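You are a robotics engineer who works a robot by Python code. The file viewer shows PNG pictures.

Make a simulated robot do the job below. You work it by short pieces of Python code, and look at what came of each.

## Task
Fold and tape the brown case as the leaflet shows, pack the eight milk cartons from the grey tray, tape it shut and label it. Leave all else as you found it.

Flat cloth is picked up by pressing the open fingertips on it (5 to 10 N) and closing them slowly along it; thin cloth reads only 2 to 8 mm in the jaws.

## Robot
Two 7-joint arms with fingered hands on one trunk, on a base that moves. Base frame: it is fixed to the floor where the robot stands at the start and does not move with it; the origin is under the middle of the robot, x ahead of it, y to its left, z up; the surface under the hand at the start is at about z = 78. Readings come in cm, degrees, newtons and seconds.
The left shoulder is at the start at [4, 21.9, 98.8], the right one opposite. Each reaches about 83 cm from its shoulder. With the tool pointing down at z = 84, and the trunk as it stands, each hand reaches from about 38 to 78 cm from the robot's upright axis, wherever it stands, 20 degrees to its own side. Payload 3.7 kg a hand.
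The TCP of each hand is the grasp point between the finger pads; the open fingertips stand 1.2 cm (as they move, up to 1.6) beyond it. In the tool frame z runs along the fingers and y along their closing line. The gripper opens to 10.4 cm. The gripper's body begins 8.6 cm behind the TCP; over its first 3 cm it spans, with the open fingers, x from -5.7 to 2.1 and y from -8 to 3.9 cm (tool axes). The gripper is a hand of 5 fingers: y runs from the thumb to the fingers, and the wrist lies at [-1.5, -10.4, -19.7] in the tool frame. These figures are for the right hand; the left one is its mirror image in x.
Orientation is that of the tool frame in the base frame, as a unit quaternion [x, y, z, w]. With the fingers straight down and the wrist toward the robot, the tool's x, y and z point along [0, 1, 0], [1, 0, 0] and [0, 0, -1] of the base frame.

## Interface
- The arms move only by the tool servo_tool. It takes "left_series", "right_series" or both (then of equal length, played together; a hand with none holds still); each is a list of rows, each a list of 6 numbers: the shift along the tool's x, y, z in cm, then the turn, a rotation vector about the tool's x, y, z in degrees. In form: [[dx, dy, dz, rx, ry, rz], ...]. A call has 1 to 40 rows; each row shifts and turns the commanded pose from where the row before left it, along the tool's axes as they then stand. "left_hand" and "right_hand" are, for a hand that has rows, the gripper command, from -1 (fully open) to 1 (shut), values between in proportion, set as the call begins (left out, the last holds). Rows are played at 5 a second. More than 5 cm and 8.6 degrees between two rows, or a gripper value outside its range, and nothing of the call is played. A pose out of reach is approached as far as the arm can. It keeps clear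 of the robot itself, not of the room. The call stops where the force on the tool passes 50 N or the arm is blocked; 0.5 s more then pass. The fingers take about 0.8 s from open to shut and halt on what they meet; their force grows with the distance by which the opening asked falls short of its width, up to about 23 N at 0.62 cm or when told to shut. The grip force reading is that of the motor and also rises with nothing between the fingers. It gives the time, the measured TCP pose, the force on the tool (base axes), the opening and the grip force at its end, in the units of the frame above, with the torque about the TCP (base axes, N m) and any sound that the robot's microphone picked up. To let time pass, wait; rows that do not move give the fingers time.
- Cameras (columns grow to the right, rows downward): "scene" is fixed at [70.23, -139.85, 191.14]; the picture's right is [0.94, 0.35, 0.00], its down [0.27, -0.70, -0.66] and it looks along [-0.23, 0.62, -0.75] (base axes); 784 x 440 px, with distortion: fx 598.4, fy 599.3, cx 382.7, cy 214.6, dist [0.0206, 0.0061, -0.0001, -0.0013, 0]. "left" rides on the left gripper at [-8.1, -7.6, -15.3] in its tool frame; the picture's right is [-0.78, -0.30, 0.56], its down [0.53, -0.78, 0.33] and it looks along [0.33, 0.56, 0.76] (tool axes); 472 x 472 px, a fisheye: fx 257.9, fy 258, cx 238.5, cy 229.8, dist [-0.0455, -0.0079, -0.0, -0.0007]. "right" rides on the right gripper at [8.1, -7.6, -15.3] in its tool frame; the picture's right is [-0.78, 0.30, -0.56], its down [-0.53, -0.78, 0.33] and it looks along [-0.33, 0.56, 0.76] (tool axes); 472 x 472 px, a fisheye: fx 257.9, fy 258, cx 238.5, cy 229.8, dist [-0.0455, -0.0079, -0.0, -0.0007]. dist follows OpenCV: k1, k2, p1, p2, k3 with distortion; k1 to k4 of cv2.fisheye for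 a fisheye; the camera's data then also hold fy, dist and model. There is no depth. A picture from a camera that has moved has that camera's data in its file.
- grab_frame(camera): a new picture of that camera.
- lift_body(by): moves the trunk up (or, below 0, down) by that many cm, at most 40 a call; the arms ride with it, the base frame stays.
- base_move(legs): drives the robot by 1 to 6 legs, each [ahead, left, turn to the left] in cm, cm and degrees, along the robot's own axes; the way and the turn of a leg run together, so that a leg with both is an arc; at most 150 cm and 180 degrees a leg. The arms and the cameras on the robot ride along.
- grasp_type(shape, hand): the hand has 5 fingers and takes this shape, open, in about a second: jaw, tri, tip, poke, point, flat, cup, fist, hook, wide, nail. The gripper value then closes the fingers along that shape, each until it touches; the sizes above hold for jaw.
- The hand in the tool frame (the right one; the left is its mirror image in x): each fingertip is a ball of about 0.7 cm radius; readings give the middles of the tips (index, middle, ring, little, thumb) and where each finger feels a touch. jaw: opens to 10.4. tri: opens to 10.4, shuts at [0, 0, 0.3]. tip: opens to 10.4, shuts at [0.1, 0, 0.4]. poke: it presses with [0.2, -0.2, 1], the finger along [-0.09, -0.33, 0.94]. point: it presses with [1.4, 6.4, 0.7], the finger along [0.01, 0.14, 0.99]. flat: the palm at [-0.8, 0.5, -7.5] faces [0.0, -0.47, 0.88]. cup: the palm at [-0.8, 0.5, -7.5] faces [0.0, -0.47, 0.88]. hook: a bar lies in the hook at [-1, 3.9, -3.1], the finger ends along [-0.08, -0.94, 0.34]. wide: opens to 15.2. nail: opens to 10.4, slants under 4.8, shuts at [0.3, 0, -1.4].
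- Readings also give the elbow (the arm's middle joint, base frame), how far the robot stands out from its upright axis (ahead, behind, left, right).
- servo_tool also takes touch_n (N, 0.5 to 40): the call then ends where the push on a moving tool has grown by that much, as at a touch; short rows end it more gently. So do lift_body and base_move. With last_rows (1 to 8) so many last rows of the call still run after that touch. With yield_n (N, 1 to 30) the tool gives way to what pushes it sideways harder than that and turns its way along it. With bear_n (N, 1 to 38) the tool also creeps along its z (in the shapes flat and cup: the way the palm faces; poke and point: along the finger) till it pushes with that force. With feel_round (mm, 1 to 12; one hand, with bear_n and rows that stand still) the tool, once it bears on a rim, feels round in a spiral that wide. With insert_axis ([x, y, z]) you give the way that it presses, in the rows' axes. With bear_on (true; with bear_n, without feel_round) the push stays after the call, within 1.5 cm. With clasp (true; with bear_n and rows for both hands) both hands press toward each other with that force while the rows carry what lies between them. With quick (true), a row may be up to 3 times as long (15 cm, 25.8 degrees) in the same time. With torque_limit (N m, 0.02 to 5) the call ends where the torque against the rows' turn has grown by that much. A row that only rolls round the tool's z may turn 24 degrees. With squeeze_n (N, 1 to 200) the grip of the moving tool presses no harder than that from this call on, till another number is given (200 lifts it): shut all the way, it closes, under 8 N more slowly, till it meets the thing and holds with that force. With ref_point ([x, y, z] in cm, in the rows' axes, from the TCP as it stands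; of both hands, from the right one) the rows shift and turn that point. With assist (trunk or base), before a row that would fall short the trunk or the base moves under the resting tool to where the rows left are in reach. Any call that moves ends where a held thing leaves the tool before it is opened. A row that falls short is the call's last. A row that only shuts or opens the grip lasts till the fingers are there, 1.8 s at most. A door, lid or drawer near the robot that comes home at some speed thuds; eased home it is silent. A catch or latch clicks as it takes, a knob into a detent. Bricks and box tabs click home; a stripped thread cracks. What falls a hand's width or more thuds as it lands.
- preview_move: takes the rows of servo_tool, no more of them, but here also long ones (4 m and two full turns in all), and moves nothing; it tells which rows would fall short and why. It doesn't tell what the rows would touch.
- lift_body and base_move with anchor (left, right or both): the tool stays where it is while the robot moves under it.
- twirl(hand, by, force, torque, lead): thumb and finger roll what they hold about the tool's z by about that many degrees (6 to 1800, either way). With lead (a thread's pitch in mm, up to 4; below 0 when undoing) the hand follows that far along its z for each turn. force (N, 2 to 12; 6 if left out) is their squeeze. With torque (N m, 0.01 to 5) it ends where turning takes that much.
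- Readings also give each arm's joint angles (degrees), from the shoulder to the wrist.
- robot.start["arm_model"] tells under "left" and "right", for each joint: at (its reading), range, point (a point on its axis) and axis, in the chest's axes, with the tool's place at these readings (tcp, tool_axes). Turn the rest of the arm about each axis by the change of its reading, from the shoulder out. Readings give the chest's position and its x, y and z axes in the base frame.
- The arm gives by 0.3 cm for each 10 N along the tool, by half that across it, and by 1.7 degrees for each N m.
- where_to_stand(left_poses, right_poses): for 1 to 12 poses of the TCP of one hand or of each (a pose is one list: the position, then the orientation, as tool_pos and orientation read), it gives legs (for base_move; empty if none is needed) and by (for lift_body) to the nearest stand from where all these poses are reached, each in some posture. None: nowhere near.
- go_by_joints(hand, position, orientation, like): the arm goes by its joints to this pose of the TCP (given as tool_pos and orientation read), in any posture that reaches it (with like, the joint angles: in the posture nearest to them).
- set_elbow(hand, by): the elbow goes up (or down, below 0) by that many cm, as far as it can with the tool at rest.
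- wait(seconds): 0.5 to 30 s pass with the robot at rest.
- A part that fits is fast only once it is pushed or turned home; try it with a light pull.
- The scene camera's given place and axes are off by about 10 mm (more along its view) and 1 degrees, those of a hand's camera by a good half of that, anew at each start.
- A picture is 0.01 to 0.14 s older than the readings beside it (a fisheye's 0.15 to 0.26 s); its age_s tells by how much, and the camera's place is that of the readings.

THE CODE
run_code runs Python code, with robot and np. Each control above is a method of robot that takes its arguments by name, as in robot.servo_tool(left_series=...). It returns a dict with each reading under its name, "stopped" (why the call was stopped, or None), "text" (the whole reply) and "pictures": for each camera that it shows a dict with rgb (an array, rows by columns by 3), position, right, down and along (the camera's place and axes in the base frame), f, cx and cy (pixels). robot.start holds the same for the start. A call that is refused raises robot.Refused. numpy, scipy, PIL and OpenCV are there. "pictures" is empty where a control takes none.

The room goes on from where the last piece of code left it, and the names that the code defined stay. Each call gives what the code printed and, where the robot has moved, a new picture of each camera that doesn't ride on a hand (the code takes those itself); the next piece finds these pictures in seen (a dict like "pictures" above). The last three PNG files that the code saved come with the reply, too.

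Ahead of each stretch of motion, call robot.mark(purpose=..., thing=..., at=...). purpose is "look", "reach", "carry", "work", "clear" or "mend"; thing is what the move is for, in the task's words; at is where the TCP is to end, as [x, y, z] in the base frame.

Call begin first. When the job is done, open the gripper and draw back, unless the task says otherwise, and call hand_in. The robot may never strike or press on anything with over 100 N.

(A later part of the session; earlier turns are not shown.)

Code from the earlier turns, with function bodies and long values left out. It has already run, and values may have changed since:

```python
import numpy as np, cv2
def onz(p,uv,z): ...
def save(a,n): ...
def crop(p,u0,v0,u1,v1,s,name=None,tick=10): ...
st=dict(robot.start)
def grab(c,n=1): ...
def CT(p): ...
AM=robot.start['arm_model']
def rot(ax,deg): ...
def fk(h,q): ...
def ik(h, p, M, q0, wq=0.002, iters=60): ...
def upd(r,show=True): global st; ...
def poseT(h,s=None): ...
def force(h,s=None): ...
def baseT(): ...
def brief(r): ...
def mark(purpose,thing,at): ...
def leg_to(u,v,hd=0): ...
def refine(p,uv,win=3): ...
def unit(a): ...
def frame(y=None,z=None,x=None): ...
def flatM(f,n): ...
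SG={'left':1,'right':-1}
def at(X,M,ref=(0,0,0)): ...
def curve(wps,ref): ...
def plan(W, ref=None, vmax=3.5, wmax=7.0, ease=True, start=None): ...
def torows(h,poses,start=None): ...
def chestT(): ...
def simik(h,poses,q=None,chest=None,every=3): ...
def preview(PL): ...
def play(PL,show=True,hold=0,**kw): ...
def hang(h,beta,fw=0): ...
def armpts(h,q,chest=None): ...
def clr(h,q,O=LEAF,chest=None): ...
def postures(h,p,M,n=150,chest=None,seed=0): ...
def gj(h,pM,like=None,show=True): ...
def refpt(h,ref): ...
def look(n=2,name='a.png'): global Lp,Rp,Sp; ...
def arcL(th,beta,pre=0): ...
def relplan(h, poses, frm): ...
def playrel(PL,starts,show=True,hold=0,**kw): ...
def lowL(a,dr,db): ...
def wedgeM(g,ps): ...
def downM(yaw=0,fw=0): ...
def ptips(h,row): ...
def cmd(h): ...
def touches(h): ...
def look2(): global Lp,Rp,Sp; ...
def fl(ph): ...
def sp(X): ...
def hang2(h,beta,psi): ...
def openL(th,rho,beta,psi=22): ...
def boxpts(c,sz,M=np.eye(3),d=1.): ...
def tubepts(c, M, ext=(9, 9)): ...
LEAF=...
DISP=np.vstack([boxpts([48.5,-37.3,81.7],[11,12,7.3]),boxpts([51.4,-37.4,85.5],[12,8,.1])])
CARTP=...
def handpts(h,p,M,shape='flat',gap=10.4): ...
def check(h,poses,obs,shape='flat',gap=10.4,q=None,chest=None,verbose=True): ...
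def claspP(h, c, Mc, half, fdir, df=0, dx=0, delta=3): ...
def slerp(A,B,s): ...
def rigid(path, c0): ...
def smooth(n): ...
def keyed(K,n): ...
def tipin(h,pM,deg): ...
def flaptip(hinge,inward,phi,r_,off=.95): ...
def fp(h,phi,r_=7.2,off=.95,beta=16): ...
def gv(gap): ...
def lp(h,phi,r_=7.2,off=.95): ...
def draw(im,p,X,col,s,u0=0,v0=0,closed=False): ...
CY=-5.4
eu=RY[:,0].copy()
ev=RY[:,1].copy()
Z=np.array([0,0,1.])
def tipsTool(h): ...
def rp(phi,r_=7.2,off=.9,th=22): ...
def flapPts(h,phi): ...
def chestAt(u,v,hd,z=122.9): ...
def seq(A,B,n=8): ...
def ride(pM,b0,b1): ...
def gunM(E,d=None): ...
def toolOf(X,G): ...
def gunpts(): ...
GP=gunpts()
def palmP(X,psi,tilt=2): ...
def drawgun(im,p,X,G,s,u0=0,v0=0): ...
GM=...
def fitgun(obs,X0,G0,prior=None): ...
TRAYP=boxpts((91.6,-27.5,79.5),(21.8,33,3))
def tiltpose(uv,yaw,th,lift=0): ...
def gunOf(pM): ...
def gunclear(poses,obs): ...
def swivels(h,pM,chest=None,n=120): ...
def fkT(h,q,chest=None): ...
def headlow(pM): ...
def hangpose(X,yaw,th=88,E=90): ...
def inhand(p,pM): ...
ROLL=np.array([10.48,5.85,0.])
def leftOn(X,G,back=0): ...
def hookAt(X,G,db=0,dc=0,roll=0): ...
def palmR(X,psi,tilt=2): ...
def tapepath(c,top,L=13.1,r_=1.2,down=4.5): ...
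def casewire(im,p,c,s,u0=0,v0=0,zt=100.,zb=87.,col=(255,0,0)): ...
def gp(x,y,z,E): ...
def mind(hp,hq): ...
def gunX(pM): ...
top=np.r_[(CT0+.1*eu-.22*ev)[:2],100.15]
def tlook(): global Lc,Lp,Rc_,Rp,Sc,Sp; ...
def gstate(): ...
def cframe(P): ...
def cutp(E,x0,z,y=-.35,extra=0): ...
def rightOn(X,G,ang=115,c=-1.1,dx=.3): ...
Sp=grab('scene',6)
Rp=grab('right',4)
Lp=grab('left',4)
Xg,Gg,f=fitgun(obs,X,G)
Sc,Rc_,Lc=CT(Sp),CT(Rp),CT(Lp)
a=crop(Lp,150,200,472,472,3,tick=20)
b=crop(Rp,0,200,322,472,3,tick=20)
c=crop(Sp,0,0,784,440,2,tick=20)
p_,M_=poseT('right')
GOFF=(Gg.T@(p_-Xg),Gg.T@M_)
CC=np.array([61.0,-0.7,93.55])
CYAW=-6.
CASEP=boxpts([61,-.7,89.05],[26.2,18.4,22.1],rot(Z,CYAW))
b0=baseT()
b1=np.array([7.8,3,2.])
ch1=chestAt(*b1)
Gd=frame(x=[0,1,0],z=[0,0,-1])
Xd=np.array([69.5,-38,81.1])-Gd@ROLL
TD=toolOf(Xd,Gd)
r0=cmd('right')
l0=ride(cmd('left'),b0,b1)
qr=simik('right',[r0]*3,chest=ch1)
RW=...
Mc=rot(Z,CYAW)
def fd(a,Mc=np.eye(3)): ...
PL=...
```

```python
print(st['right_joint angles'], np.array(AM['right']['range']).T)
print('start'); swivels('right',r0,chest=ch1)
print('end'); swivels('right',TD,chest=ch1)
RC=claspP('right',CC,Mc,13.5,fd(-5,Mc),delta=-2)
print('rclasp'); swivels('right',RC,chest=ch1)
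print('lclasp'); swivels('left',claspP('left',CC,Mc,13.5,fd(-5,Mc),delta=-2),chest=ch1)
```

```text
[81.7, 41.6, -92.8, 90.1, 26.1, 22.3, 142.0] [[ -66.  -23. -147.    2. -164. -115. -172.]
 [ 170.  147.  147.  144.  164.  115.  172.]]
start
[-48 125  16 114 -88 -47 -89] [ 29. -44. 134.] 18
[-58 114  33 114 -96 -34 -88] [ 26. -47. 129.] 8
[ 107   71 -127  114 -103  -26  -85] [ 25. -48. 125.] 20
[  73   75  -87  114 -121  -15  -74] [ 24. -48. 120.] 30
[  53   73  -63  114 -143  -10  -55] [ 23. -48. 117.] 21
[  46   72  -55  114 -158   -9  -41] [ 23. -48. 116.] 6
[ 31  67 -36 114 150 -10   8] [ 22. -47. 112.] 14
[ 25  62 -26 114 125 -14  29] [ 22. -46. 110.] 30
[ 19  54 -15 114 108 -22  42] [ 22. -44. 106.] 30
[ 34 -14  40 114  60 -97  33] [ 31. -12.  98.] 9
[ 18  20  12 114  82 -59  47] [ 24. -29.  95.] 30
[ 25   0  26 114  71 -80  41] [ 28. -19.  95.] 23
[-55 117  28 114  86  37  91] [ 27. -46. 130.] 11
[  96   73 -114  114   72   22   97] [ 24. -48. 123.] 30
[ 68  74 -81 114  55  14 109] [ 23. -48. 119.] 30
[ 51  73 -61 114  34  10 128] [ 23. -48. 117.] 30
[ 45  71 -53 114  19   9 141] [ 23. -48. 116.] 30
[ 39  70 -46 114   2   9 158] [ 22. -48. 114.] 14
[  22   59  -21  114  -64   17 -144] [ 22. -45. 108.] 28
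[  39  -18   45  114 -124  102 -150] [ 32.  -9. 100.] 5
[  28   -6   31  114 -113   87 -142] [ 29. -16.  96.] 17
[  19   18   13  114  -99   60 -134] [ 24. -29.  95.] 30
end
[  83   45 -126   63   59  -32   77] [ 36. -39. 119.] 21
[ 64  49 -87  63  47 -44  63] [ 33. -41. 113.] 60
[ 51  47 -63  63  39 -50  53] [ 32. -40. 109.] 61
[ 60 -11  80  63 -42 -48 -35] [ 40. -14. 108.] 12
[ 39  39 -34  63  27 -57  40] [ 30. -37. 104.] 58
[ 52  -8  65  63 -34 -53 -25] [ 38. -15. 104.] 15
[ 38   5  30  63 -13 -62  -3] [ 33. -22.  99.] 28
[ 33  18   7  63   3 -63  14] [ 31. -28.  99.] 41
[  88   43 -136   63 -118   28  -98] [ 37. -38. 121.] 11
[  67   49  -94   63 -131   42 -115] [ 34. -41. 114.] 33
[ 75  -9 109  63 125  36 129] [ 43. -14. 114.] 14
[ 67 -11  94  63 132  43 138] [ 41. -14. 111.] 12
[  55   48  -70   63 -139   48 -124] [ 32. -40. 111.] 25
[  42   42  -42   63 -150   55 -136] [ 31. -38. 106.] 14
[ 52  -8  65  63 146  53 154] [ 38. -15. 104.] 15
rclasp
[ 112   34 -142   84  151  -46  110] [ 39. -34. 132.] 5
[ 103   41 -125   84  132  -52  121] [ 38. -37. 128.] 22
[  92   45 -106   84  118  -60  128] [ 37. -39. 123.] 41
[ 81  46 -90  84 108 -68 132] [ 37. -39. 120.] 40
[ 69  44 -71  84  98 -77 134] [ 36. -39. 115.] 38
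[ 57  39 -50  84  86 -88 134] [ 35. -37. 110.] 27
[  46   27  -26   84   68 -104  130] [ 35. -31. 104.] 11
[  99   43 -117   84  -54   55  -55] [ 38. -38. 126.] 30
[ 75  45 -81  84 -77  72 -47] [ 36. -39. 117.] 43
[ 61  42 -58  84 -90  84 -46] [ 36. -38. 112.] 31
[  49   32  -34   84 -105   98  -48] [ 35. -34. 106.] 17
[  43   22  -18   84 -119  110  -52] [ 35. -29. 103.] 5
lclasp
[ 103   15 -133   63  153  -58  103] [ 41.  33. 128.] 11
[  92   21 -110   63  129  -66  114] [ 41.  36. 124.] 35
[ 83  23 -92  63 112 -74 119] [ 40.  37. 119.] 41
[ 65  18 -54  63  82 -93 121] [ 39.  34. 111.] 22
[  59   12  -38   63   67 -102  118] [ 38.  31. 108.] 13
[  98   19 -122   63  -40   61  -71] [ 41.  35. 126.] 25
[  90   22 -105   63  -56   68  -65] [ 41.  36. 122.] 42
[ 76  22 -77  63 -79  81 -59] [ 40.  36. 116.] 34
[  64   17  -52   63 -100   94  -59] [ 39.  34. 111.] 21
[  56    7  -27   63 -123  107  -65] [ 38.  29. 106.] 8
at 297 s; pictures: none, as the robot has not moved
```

```python
mark('carry','tape gun',TD[0])
upd(robot.grasp_type(shape='flat',hand='left'),False)
upd(robot.base_move(legs=[leg_to(7.6,3,2)],anchor='right'))
print(baseT())
def jpath(h,q1,n=12,q0=None,chest=None):
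    c,C=chest or chestT(); q0=np.array(st[h+'_joint angles']) if q0 is None else np.array(q0,float); out=[]
    for s in np.linspace(0,1,n+1)[1:]:
        p,M,_,_=fk(h,q0+(np.array(q1)-q0)*s); out.append((c+C@p,C@M))
    return out
def qat(h,pM,like,chest=None):
    c,C=chest or chestT(); q,e,pts=ik(h,C.T@(pM[0]-c),C.T@pM[1],np.array(like,float)); return q
TU=(TD[0]+[0,0,9],TD[1]); q1=qat('right',TU,[66,50,-87,70,47,-40,63]); print(q1)
for p,M in jpath('right',q1,8): print(p,M[:,2],gunOf((p,M))[0])
```

```text
t 302.1 stopped: None
  left p [ 57.66  18.13 116.72] y [0.91 0.4  0.11] z [ 0.41 -0.91 -0.04] F [-0.12 -0.48  0.1 ] T [ 0.01 -0.03  0.  ] gap 0.01 gf 0.1 q [ 51  68 -62 126 161  23  -4] el [ 20.  54. 115.]
  right p [ 58.64 -11.47 117.31] y [ 0.99 -0.09  0.11] z [0.09 1.   0.01] F [ 0.54  0.01 -0.6 ] T [-0.05 -0.02  0.  ] gap 10.06 gf 22.9 q [ 54  73 -64 115  41  10 121] el [ 23. -49. 117.]
  | right_touch: [[0.71, 5.46, -1.58], [-1.14, 5.55, 0.42], [-2.63, 5.04, 0.19], -, [0.04, -5.13, -1.28]]
  | stops so far: 1
[7.6  2.76 2.8 ]
[ 73.18  56.78 -86.89  75.19  51.51 -54.41  60.29]
[ 62.71 -13.48 113.31] [ 0.22  0.96 -0.16] [ 62.97 -14.73 101.16]
[ 66.12 -16.1  109.07] [ 0.31  0.89 -0.34] [ 65.71 -19.5   97.34]
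[ 68.72 -19.17 104.89] [ 0.36  0.78 -0.51] [ 67.33 -24.6   94.03]
[ 70.47 -22.6  100.95] [ 0.36  0.64 -0.67] [ 67.94 -29.83  91.42]
[ 71.37 -26.29  97.42] [ 0.32  0.49 -0.81] [ 67.68 -34.99  89.67]
[ 71.47 -30.15  94.49] [ 0.24  0.32 -0.91] [ 66.76 -39.92  88.86]
[ 70.84 -34.04  92.29] [ 0.13  0.16 -0.98] [ 65.35 -44.46  89.02]
[ 69.58 -37.83  90.92] [-0. -0. -1.] [ 63.65 -48.48  90.1 ]
at 302 s; pictures: scene
```

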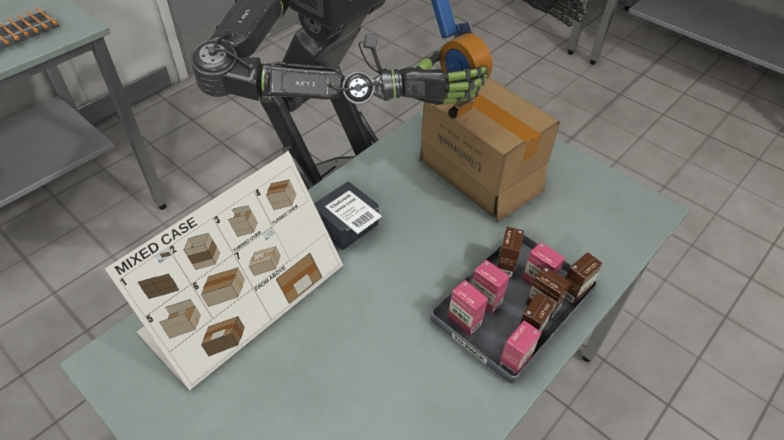

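```python
JR=jpath('right',q1,8)
offs=[(0,-2,2.5),(0,-3.5,4),(0,-4,5),(0,-4,5),(0,-3,4),(0,-2,2.5),(0,-1,1),(0,0,-2)]
RW=[(p+np.array(o),M) for (p,M),o in zip(JR,offs)]+[(TD[0]+[0,0,1.6],TD[1])]
LC=claspP('left',CC,Mc,13.5,fd(-8,Mc),delta=-2)
ql=qat('left',LC,[83,23,-92,63,112,-74,119]); print(ql)
JL=jpath('left',ql,9)
LW=[(p+(LC[0]-JL[-1][0])*(i+1)/9,M) for i,(p,M) in enumerate(JL)]
for p,M in LW: print(p)
PL=plan({'left':LW,'right':RW},vmax=3.5,wmax=6.5)
check('left',PL['left'],{'case':CASEP})
check('right',PL['right'],{'case':CASEP,'leaf':LEAF,'disp':DISP,'cart':CARTP},shape='wide',gap=11)
print(gunclear(PL['right'],{'case':CASEP,'leaf':LEAF,'disp':DISP,'cart':CARTP,'tray':TRAYP}))
preview(PL)
```

```text
[ 83.22  20.09 -91.36  58.39 114.07 -77.42 117.23]
[ 58.88  15.45 116.55]
[ 59.65  12.53 115.49]
[ 60.17   9.73 113.73]
[ 60.54   7.23 111.36]
[ 60.85   5.27 108.5 ]
[ 61.2    4.07 105.36]
[ 61.65   3.88 102.22]
[62.28  4.85 99.48]
[63.1   7.02 97.61]
left n 23 ik err 0.0 margin 0 q [ 103   11 -138   58  161  -62   99] el [ 42.  31. 129.] {'hand-case': (-0.8, 11)}
right n 23 ik err 0.0 margin 0 q [  95   42 -146   67   63  -26   87] el [ 38. -38. 123.] {'hand-disp': (5.8, 20), 'hand-cart': (4.8, 22), 'hand-table': (4.4, 22)}
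{'case': (2.9, 12), 'leaf': (6.3, 22), 'disp': (6.9, 22), 'cart': (5.6, 22), 'tray': (5.7, 22)}
every row is in reach
left fingertips at the last pose, as now bent (base frame): [[64.1, -12.4, 90.0], [62.0, -11.1, 89.2], [60.3, -10.2, 90.5], [58.7, -9.1, 93.3], [67.2, -13.7, 94.2]]
right fingertips at the last pose, as now bent (base frame): [[54.1, -65.9, 83.4], [52.8, -66.9, 83.1], [51.2, -67.7, 83.4], [50.3, -68.9, 85.5], [45.5, -57.5, 83.5]]
at 302 s; pictures: scene
```

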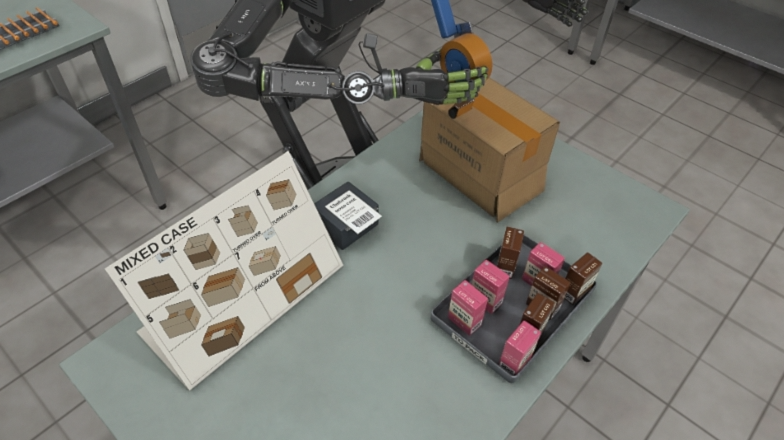

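```python
vs=[17.8,17.2,16.4,15.4,14.2,12.8,11.2,9.2,7.0]
LW=[(np.array([p[0],v_,p[2]]),M) for (p,M),v_ in zip(LW,vs)]
PL=plan({'left':LW,'right':RW},vmax=3.5,wmax=6.5)
check('left',PL['left'],{'case':CASEP})
r=robot.preview_move(**{h+'_series':torows(h,PL[h]) for h in PL}); print(r['text'][:60])
if r['text'].startswith('every'):
    mark('carry','tape gun',TD[0])
    play(PL)
    look(2)
    Sc,Rc_,Lc=CT(Sp),CT(Rp),CT(Lp)
    Xn,Gn=gunOf(poseT('right')); print(Xn,Gn)
    c=crop(Sp,300,120,560,330,5); drawgun(c,Sc,Xn,Gn,5,300,120); save(c,'b.png')
```

```text
left n 23 ik err 0.0 margin 0 q [  98   15 -125   58  146  -65  106] el [ 42.  33. 126.] {'hand-case': (4.0, 22)}
every row is in reach
left fingertips at the last pose, as n
t 307.8 stopped: None
  left p [63.07  6.82 97.46] y [-0.07  0.45 -0.89] z [-0.15 -0.89 -0.44] F [-0.61 -0.36 -0.2 ] T [-0.01 -0.03  0.  ] gap 0.01 gf 0.0 q [ 86  20 -98  59 119 -74 116] el [ 41.  35. 121.]
  right p [ 69.45 -37.89  83.41] y [ 0.91 -0.42 -0.01] z [-0.01  0.   -1.  ] F [0.59 0.14 0.3 ] T [-0.04 -0.03  0.  ] gap 10.04 gf 23.1 q [  85   49 -123   68   56  -35   77] el [ 35. -41. 120.]
  | right_touch: [[0.72, 5.36, -1.56], [-1.1, 5.56, 0.51], [-2.6, 4.93, 0.1], -, [0.06, -5.14, -1.14]]
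  | left joints allow a turn about the tool's z of: [170.0, -30.0]
  | right joints allow a turn about the tool's z of: [70.0, -20.0]
  | stops so far: 1
[ 63.56 -48.57  82.57] [[-0.  1. -0.]
 [ 1.  0.  0.]
 [ 0. -0. -1.]]
at 308 s; pictures: scene, a.png, b.png
```

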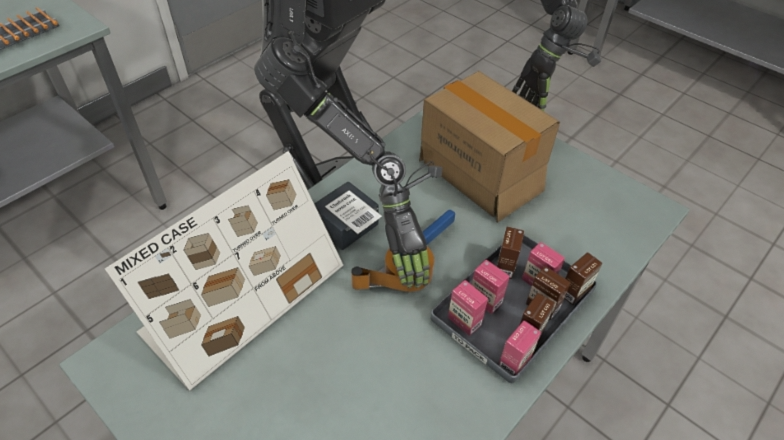

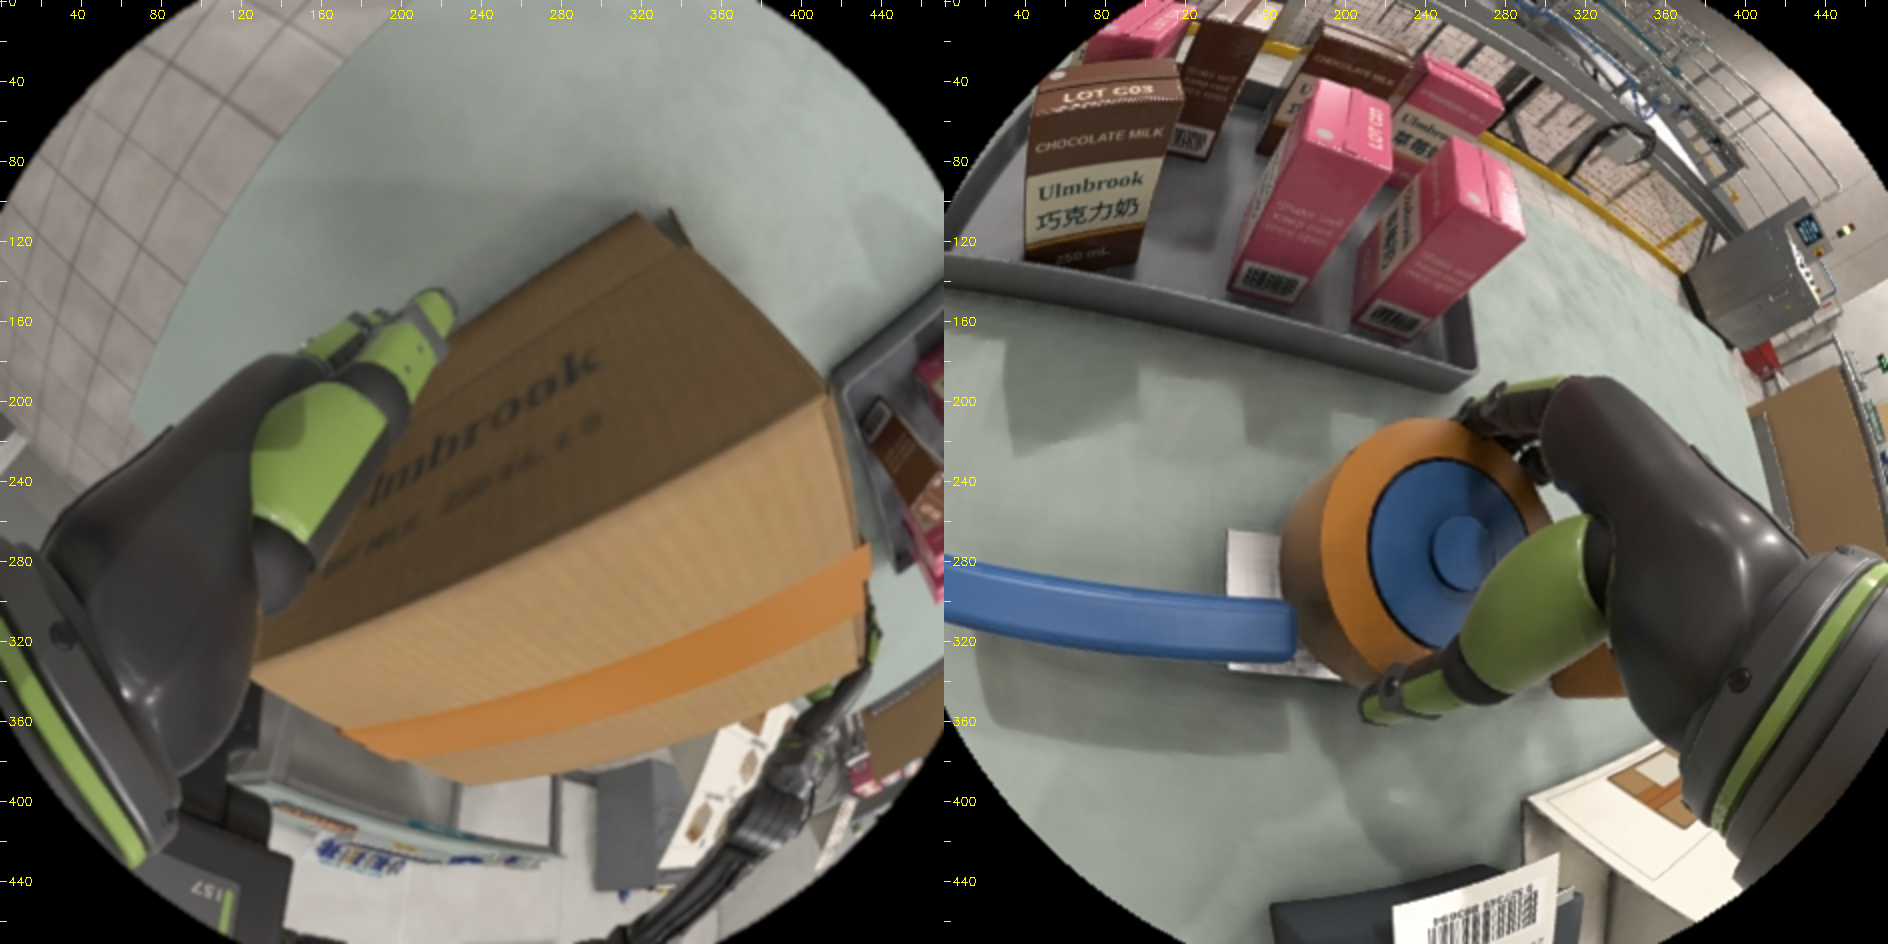

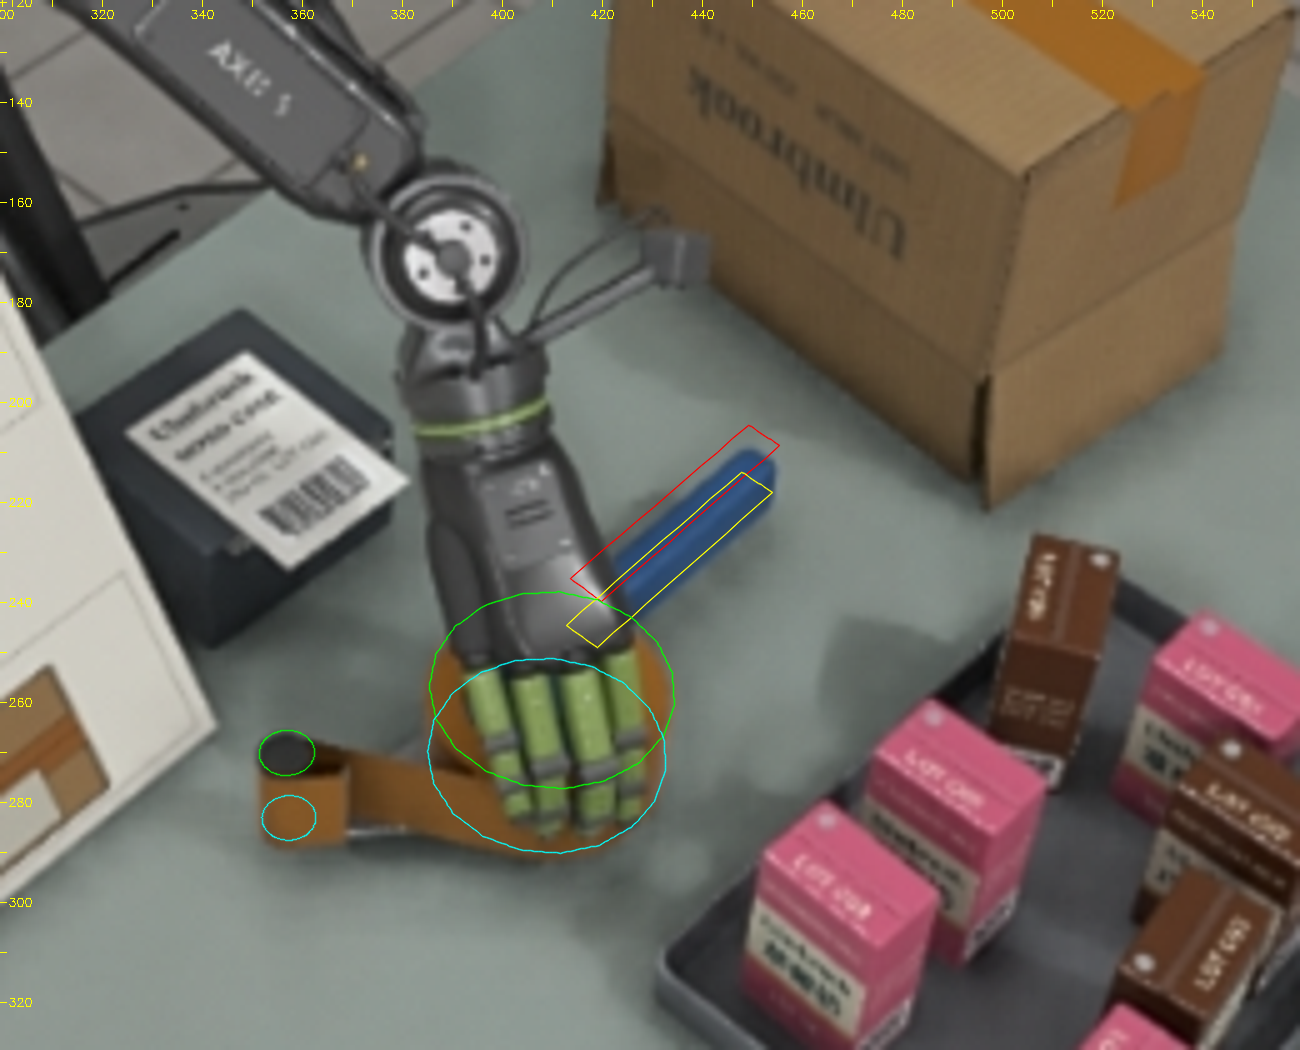

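```python
R_tray1=Rc_; L_case1=Lc; S_1=Sc
r=upd(robot.servo_tool(right_series=[[0,0,.45,0,0,0]]*5,touch_n=5))
if r['stopped']:
    GUNREST=gunOf(poseT('right')); TGRIP=poseT('right'); print(GUNREST)
    mark('clear','tape gun',TD[0]+[-2,5,11])
    upd(robot.servo_tool(right_series=[[0,0,0,0,0,0]]*2+[[0,0,-.5,0,0,0],[0,0,-2,0,0,0],[0,0,-3,0,0,0],[1.5,-1.2,-3,0,0,0],[1.5,-1,-2,0,0,0],[.6,-.4,-.7,0,0,0]],right_hand=-.9))
    look(2)
```

```text
t 309.5 stopped: stopped in row 5 (right hand): the force on the tool changed by as much as was asked; the commanded pose now lies on the row's line, as far along as the tool got
  left p [63.04  6.8  97.44] y [-0.08  0.45 -0.89] z [-0.15 -0.89 -0.44] F [-0.42 -0.29  0.5 ] T [-0.   -0.02  0.04] gap 0.01 gf 0.0 q [ 86  20 -98  59 119 -74 116] el [ 41.  35. 121.]
  right p [ 69.61 -37.87  82.15] y [ 0.91 -0.42 -0.01] z [-0.01  0.01 -1.  ] F [ 0.33 -1.05  0.5 ] T [ 0.15  0.14 -0.07] gap 10.04 gf 22.6 q [  83   48 -122   65   57  -34   77] el [ 36. -40. 119.]
  | right_touch: [[0.65, 5.44, -1.45], [-1.0, 5.39, 0.56], [-2.42, 4.96, 0.13], -, [0.03, -5.12, -1.18]]
  | right joints allow a turn about the tool's z of: [70.0, -20.0]
  | stops so far: 1
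  | stopped in row 5 (right hand): the force on the tool changed by as much as was asked; the commanded pose now lies on the row's line, as far along as the tool got
(array([ 63.67, -48.52,  81.28]), array([[-0.  ,  1.  , -0.01],
       [ 1.  ,  0.  ,  0.01],
       [ 0.01, -0.01, -1.  ]]))
t 313.1 stopped: None
  left p [63.04  6.79 97.47] y [-0.07  0.45 -0.89] z [-0.15 -0.89 -0.44] F [-0.21 -1.06 -0.5 ] T [-0.03  0.01 -0.03] gap 0.01 gf 0.1 q [ 86  20 -98  59 119 -74 116] el [ 40.  35. 121.]
  right p [ 68.79 -33.45  93.14] y [ 0.91 -0.42 -0.01] z [-0.01  0.   -1.  ] F [-0.01  0.54  1.5 ] T [-0.04  0.01 -0.02] gap 14.48 gf 0.0 q [  96   53 -119   84   57  -51   77] el [ 34. -43. 125.]
  | right joints allow a turn about the tool's z of: [90.0, -30.0]
  | stops so far: 1
at 313 s; pictures: scene, a.png
```

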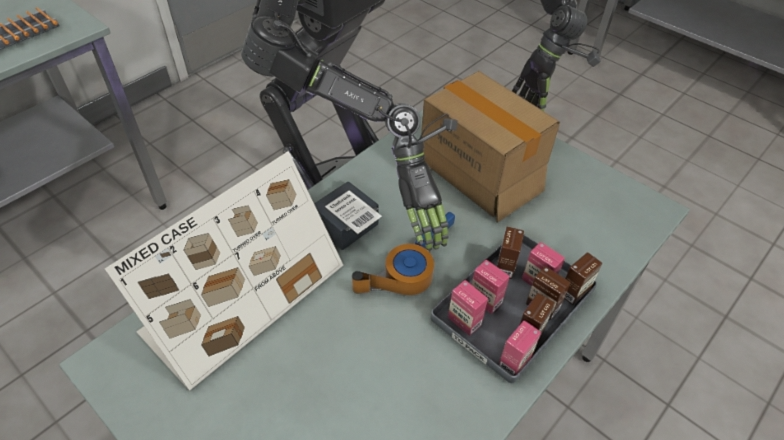

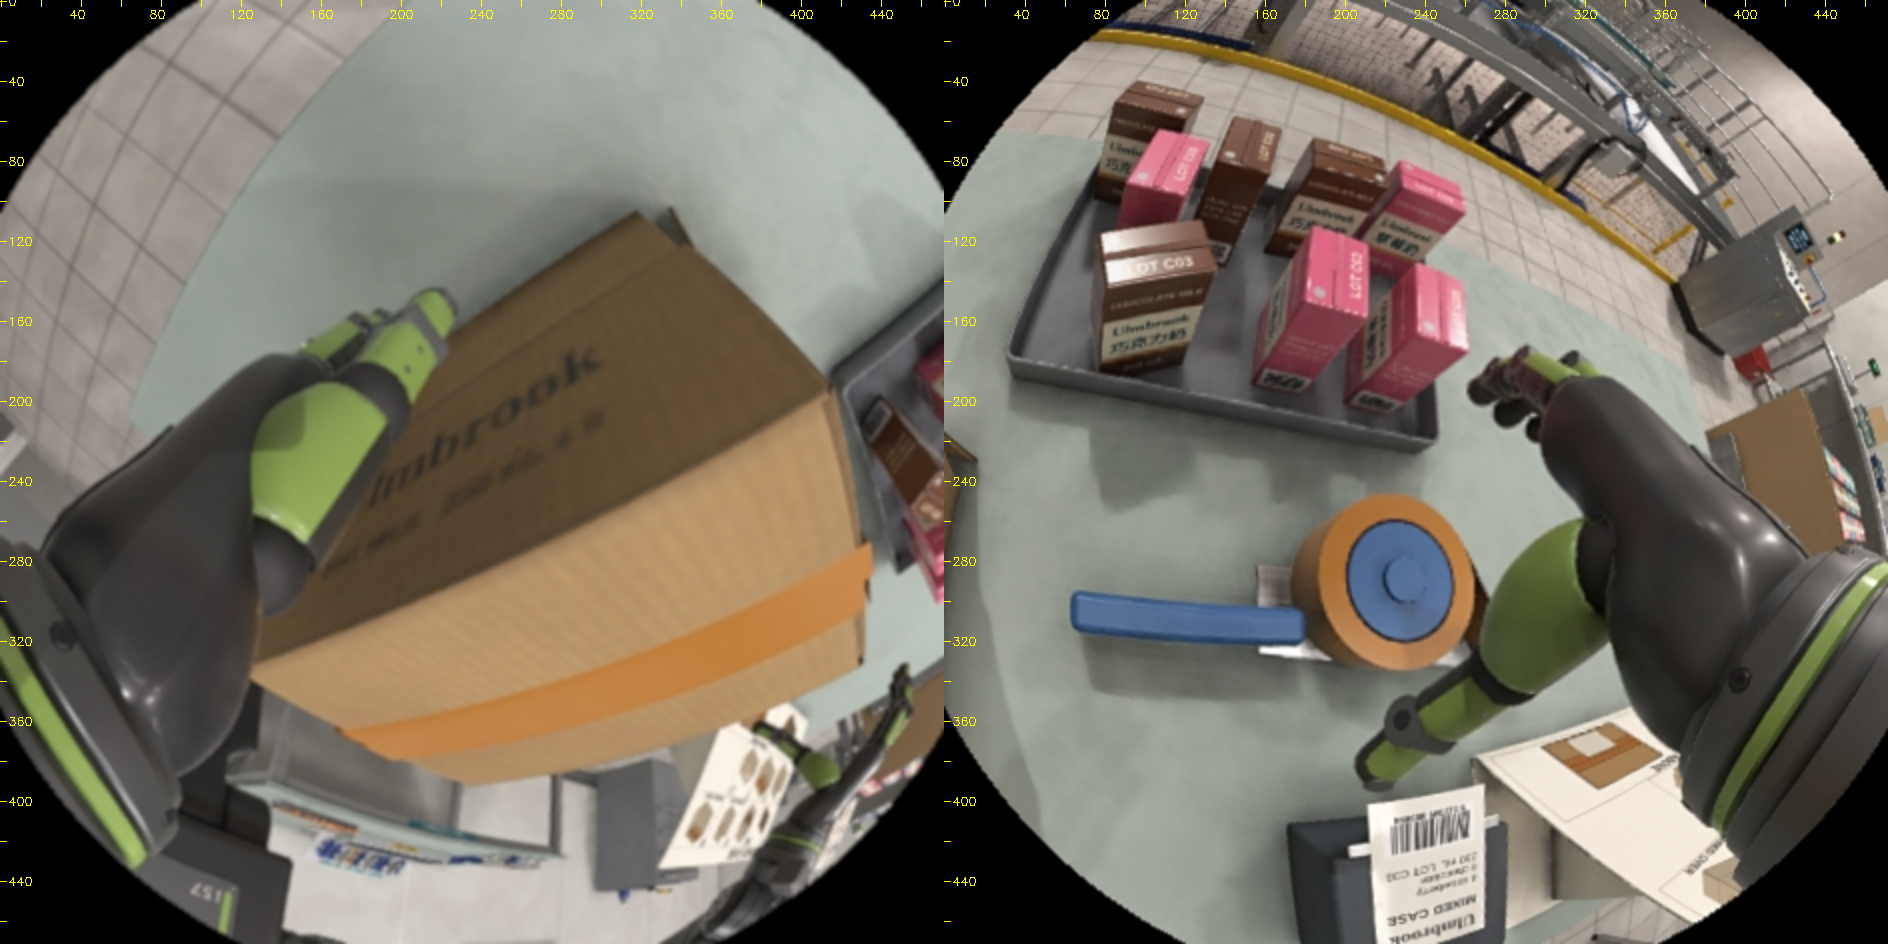

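```python
Rp=grab('right',6); Sc,Rc_,Lc=CT(Sp),CT(Rp),CT(Lp); R_tray2=Rc_; Rp_tray2=Rp
P=onz(Lc,[(125,333),(414,197),(431,330),(235,392)],100.15); print(P,P.mean(0))
print(onz(Lc,[(319,105.5),(336,104)],78))
c=crop(Lp,100,80,472,420,4); casewire(c,Lc,np.array([61,-.7]),4,100,80,100.15,87); save(c,'a.png')
save(crop(Rp,20,20,290,240,6),'b.png')
```

```text
[[ 51.73   9.35 100.15]
 [ 75.6    6.68 100.15]
 [ 73.25 -10.57 100.15]
 [ 48.25  -8.07 100.15]] [ 62.21  -0.65 100.15]
[[75.38  6.72 78.  ]
 [77.28  5.54 78.  ]]
at 313 s; pictures: a.png, b.png
```

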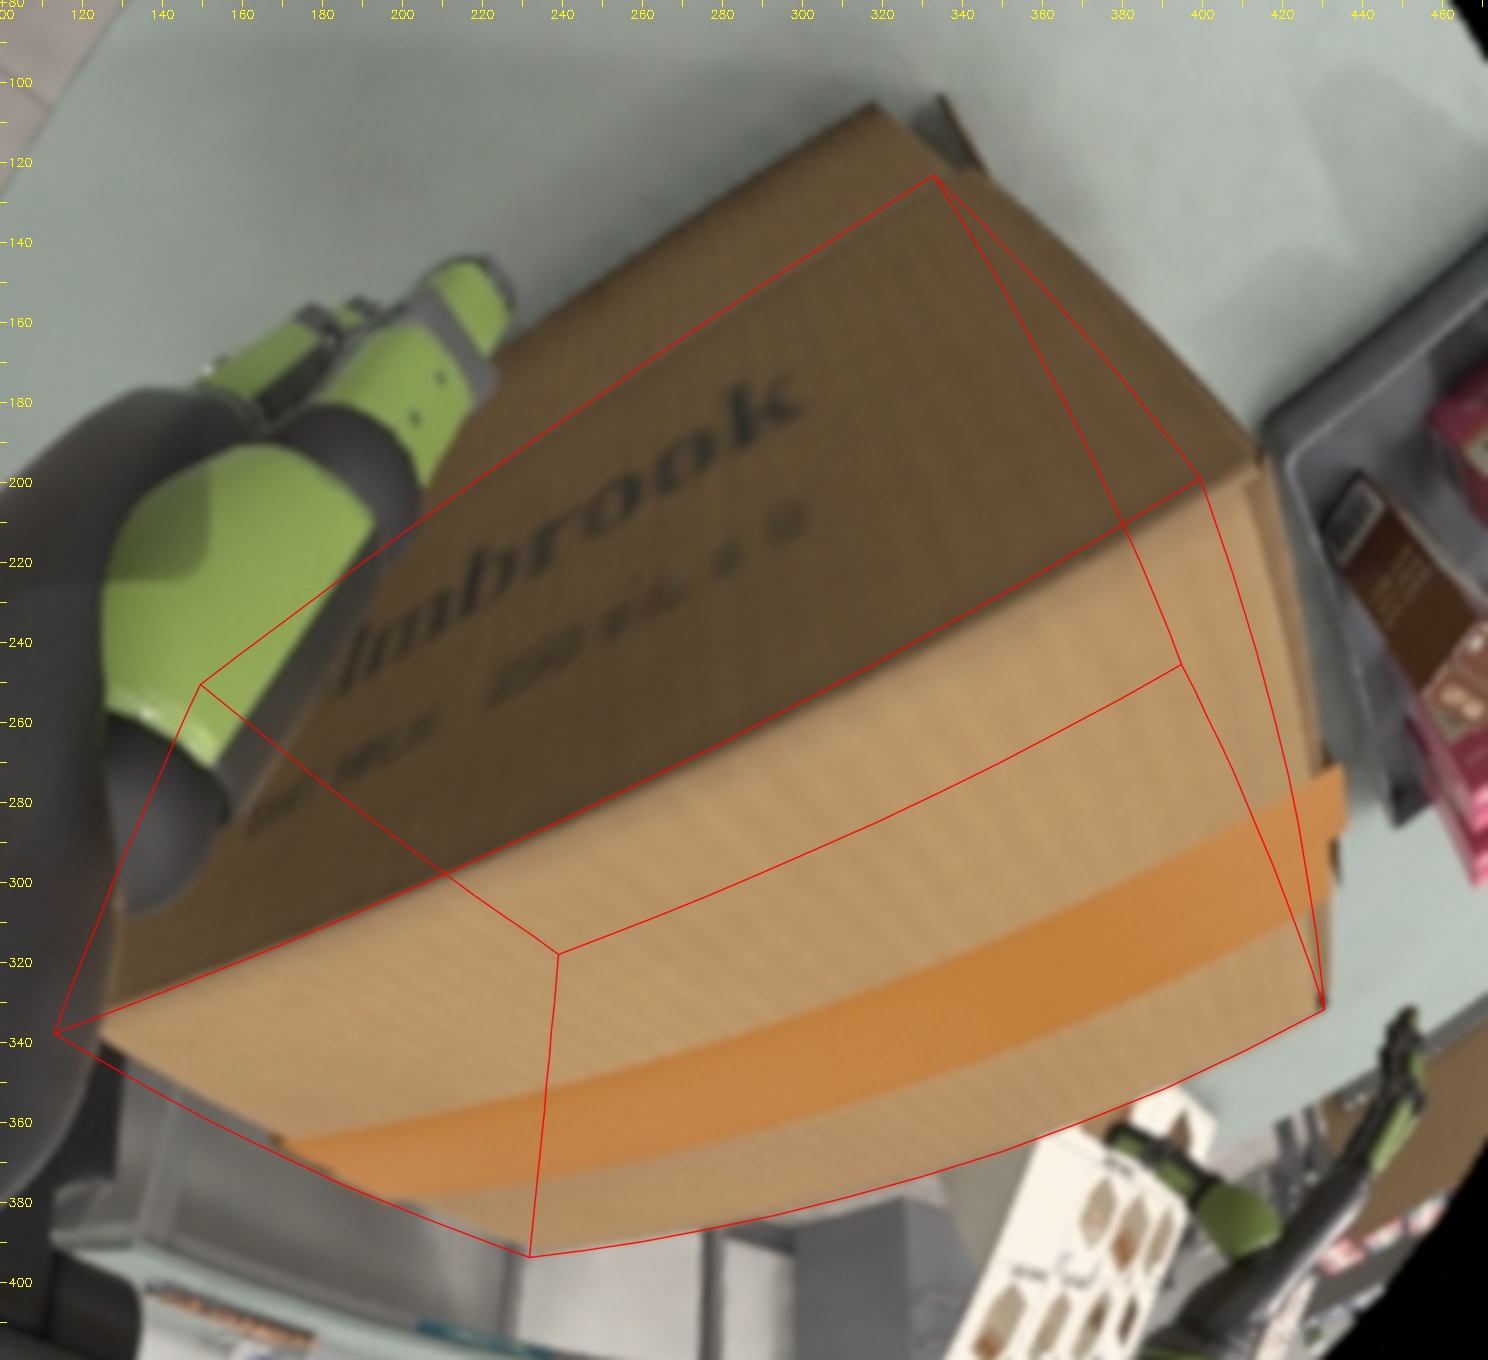

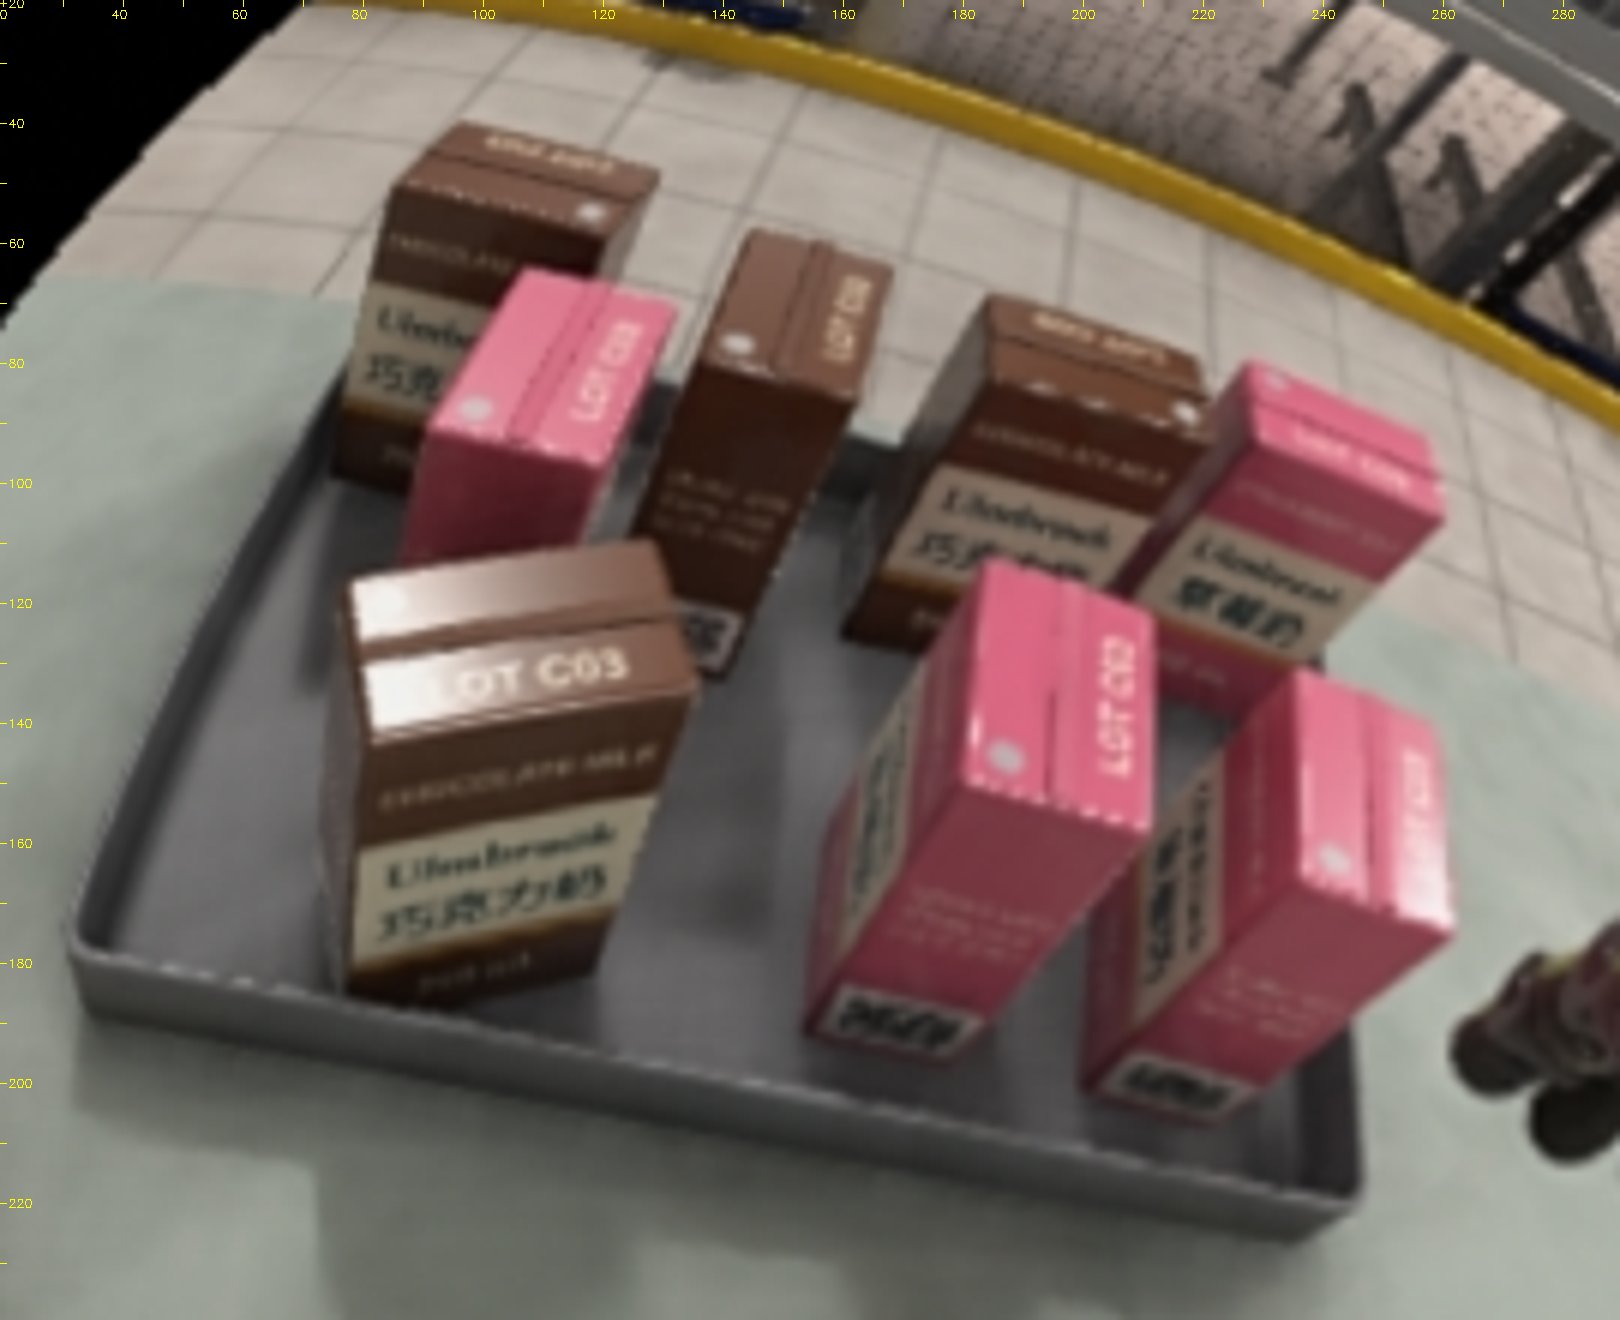

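```python
CC=np.array([61.8,-1.0,93.55]); CYAW=-6.5; Mc=rot(Z,CYAW)
CASEP=boxpts([61.8,-1,89.05],[26.2,18.4,22.1],Mc)
Xq,Gq=GUNREST; Xq=Xq.copy(); Xq[2]=81.1; GUNP=Xq+GP@Gq.T
def flip_path(c0,c1,yaw0,yaw1,a0,zs,n=None):
    out=[]
    for a,z in zs:
        s=a/90; s=s*s*(3-2*s)
        Q=rot(Z,yaw0+(yaw1-yaw0)*s)@rot([0,-1,0],a)@rot(Z,-yaw0)
        out.append((np.r_[c0[:2]+(np.array(c1)-c0[:2])*s,z],Q))
    return out
ZS1=[(0,95.),(8,97.8),(22,100.3),(40,101.2),(58,100.6),(74,98.3),(85,95.3),(90,92.6)]
for a,z in ZS1: print(a,round(z-78-(14.8*np.sin(np.radians(a))+15.55*np.cos(np.radians(a))),1),end='; ')
print()
P1=flip_path(CC,(57,2),CYAW,0,0,ZS1)
S={h:claspP(h,CC,Mc,9.5,fd(-8,Mc),delta=-2) for h in SG}
OB={'disp':DISP,'cart':CARTP,'gun':GUNP,'leaf':LEAF}
Q0={'left':np.array(st['left_joint angles']),'right':np.array([92,45,-106,84,118,-60,128.])}
for h in SG:
    W=[S[h]]+[(c+Q@(S[h][0]-CC),Q@S[h][1]) for c,Q in P1]
    check(h,W,OB,q=Q0[h]); simik(h,W,q=Q0[h],every=2)
ZS2=[(0,92.8),(12,94.),(28,94.2),(45,93.2),(62,91.2),(77,88.6),(86,86.5),(90,85.2)]
for a,z in ZS2: print(a,round(z-78-(13.1*np.cos(np.radians(a))+6.6*np.sin(np.radians(a))),1),end='; ')
print()
C2=np.array([57,2,91.1])
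P2=flip_path(C2,(58,5),0,0,0,ZS2)
for a0,du in((-15,2),(-22,1.5),(-8,2.5)):
  for h in SG:
    S2=claspP(h,C2+[du,0,0],np.eye(3),9.5,fd(a0),delta=-2)
    W=[S2]+[(c+Q@(S2[0]-C2),Q@S2[1]) for c,Q in P2]
    check(h,W,OB,q=Q0[h])
```

```text
0 1.4; 8 2.3; 22 2.3; 40 1.8; 58 1.8; 74 1.8; 85 1.2; 90 -0.2; 
left n 9 ik err 0.0 margin 0 q [ 12  35 -55 112 -47 -28 172] el [17. 42. 97.] {}
left 0 [ 86  14 -98  54 120 -74 117] err 0.0 el [ 42.  32. 121.] wr [ 66.  16. 116.]
left 2 [ 91  20 -98  69 116 -67 124] err 0.0 el [ 41.  36. 123.] wr [ 63.  16. 120.]
left 4 [ 100   37 -109  110   70  -38  161] err 0.0 el [ 36.  44. 127.] wr [ 48.  18. 120.]
left 6 [ 48  45 -80 126  -7 -50 172] err 0.0 el [ 28.  47. 108.] wr [ 37.  19. 107.]
left 8 [ 12  35 -55 112 -47 -28 172] err 0.0 el [17. 42. 97.] wr [35. 19. 95.]
right n 9 ik err 0.0 margin 0 q [  1  38 -43 116 -49 -25 172] el [ 16. -37.  97.] {}
right 0 [  91   38 -106   79  120  -61  131] err 0.0 el [ 40. -36. 123.] wr [ 62. -18. 116.]
right 2 [  98   43 -107   90  114  -57  138] err 0.0 el [ 38. -38. 126.] wr [ 59. -18. 120.]
right 4 [ 103   52 -113  121   61  -42  172] err 0.0 el [ 35. -42. 127.] wr [ 46. -16. 120.]
right 6 [ 38  54 -71 131  -9 -49 172] err 0.0 el [ 27. -43. 108.] wr [ 37. -15. 107.]
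right 8 [  1  38 -43 116 -49 -25 172] err 0.0 el [ 16. -37.  97.] wr [ 35. -15.  95.]
0 1.7; 12 1.8; 28 1.5; 45 1.3; 62 1.2; 77 1.2; 86 1.0; 90 0.6; 
left n 9 ik err 0.0 margin 0 q [ 11  37 -52 106 -41 -21 172] el [16. 43. 98.] {'hand-table': (3.6, 8)}
right n 9 ik err 0.0 margin 0 q [  8  34 -51 107 -44 -28 172] el [ 19. -35.  97.] {'hand-table': (3.6, 8)}
left n 9 ik err 0.0 margin 0 q [ 21  42 -63 108 -27 -29 172] el [ 20.  45. 100.] {'hand-table': (3.2, 8)}
right n 9 ik err 0.0 margin 0 q [ 17  39 -61 110 -31 -35 172] el [ 22. -37.  99.] {'hand-table': (3.2, 8)}
left n 9 ik err 0.0 margin 0 q [  0  27 -37 102 -56  -9 172] el [12. 39. 95.] {'hand-table': (4.1, 8)}
right n 9 ik err 0.0 margin 0 q [ -3  25 -37 104 -59 -15 172] el [ 14. -31.  94.] {'hand-table': (4.1, 8)}
at 313 s; pictures: none, as the robot has not moved
```

```python
upd(robot.grasp_type(shape='flat',hand='right'),False) if False else None
RC=claspP('right',CC,Mc,12.5,fd(-8,Mc),delta=-2); r0=cmd('right')
for h in SG:
    W=[S[h]]+[(c+Q@(S[h][0]-CC),Q@S[h][1]) for c,Q in P1]
    S2=claspP(h,C2+[2,0,0],np.eye(3),9.5,fd(-15),delta=-2)
    W2=[S2]+[(c+Q@(S2[0]-C2),Q@S2[1]) for c,Q in P2]
    pre=[] if h=='left' else seq(r0,RC,4)
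    preview({h:pre+W+seq(W[-1],S2,5)+W2[1:]})
    print('end1'); swivels(h,W[-1])
```

```text
every row is in reach
left fingertips at the last pose, as now bent (base frame): [[62.9, -9.8, 88.2], [63.3, -9.9, 85.7], [61.9, -9.3, 83.9], [59.3, -8.0, 82.3], [59.6, -8.1, 92.0]]
end1
[  72   32 -131  112  -47  -70 -140] [ 36.  42. 113.] 16
[  50   41 -103  112  -52  -54 -155] [ 29.  45. 107.] 17
[  0  26 -38 112 -27 -18 141] [12. 38. 94.] 31
[ -4  21 -32 112 -11 -16 120] [10. 35. 93.] 32
[ -6  17 -28 112   3 -16 103] [ 9. 33. 93.] 32
[-13  -5 -10 112  47 -28  40] [ 6. 22. 92.] 18
[ -9  11 -22 112  23 -17  77] [ 8. 30. 92.] 32
[-11   4 -17 112  37 -21  57] [ 7. 26. 92.] 27
[  65   37 -121  112  130   64   34] [ 34.  44. 111.] 26
[ 43  42 -94 112 127  49  20] [ 27.  45. 105.] 32
[ 25  40 -72 112 128  37   7] [ 21.  45. 100.] 32
[ 12  35 -55 112 133  28  -8] [17. 42. 97.] 31
[  4  29 -43 112 143  21 -26] [14. 39. 95.] 21
[ -13   -5  -10  112 -133   28 -140] [ 6. 22. 92.] 18
every row is in reach
right fingertips at the last pose, as now bent (base frame): [[54.7, -26.5, 87.8], [54.3, -26.3, 86.2], [53.7, -26.4, 84.7], [51.4, -27.3, 83.3], [44.4, -14.7, 91.0]]
end1
[  72   40 -134  116  -50  -73 -138] [ 38. -37. 114.] 13
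[  53   48 -108  116  -55  -59 -150] [ 32. -40. 109.] 22
[  29   49  -79  116  -57  -45 -162] [ 25. -41. 104.] 10
[ -8  27 -28 116 -24 -15 137] [ 11. -32.  95.] 28
[-12  20 -22 116   0 -14 107] [  9. -29.  94.] 28
[-13  17 -19 116  13 -14  92] [  8. -28.  93.] 28
[-14  12 -15 116  30 -17  72] [  7. -25.  93.] 28
[-17  -6  -1 116  53 -30  35] [  6. -16.  93.] 17
[-16   4  -8 116  45 -22  50] [  6. -21.  92.] 27
[  70   42 -131  116  129   71   40] [ 37. -38. 113.] 16
[  53   48 -109  116  125   59   30] [ 32. -40. 109.] 28
[ 37  50 -89 116 123  50  22] [ 27. -41. 106.] 28
[ 23  48 -72 116 123  41  15] [ 23. -41. 103.] 28
[  7  42 -51 116 127  30   1] [ 18. -39.  99.] 28
[ -4  33 -35 116 140  20 -22] [ 13. -35.  96.] 24
[ -14   15  -17  116 -158   15  -99] [  8. -26.  93.] 6
[ -17   -5   -2  116 -127   29 -144] [  6. -16.  92.] 18
at 313 s; pictures: scene
```

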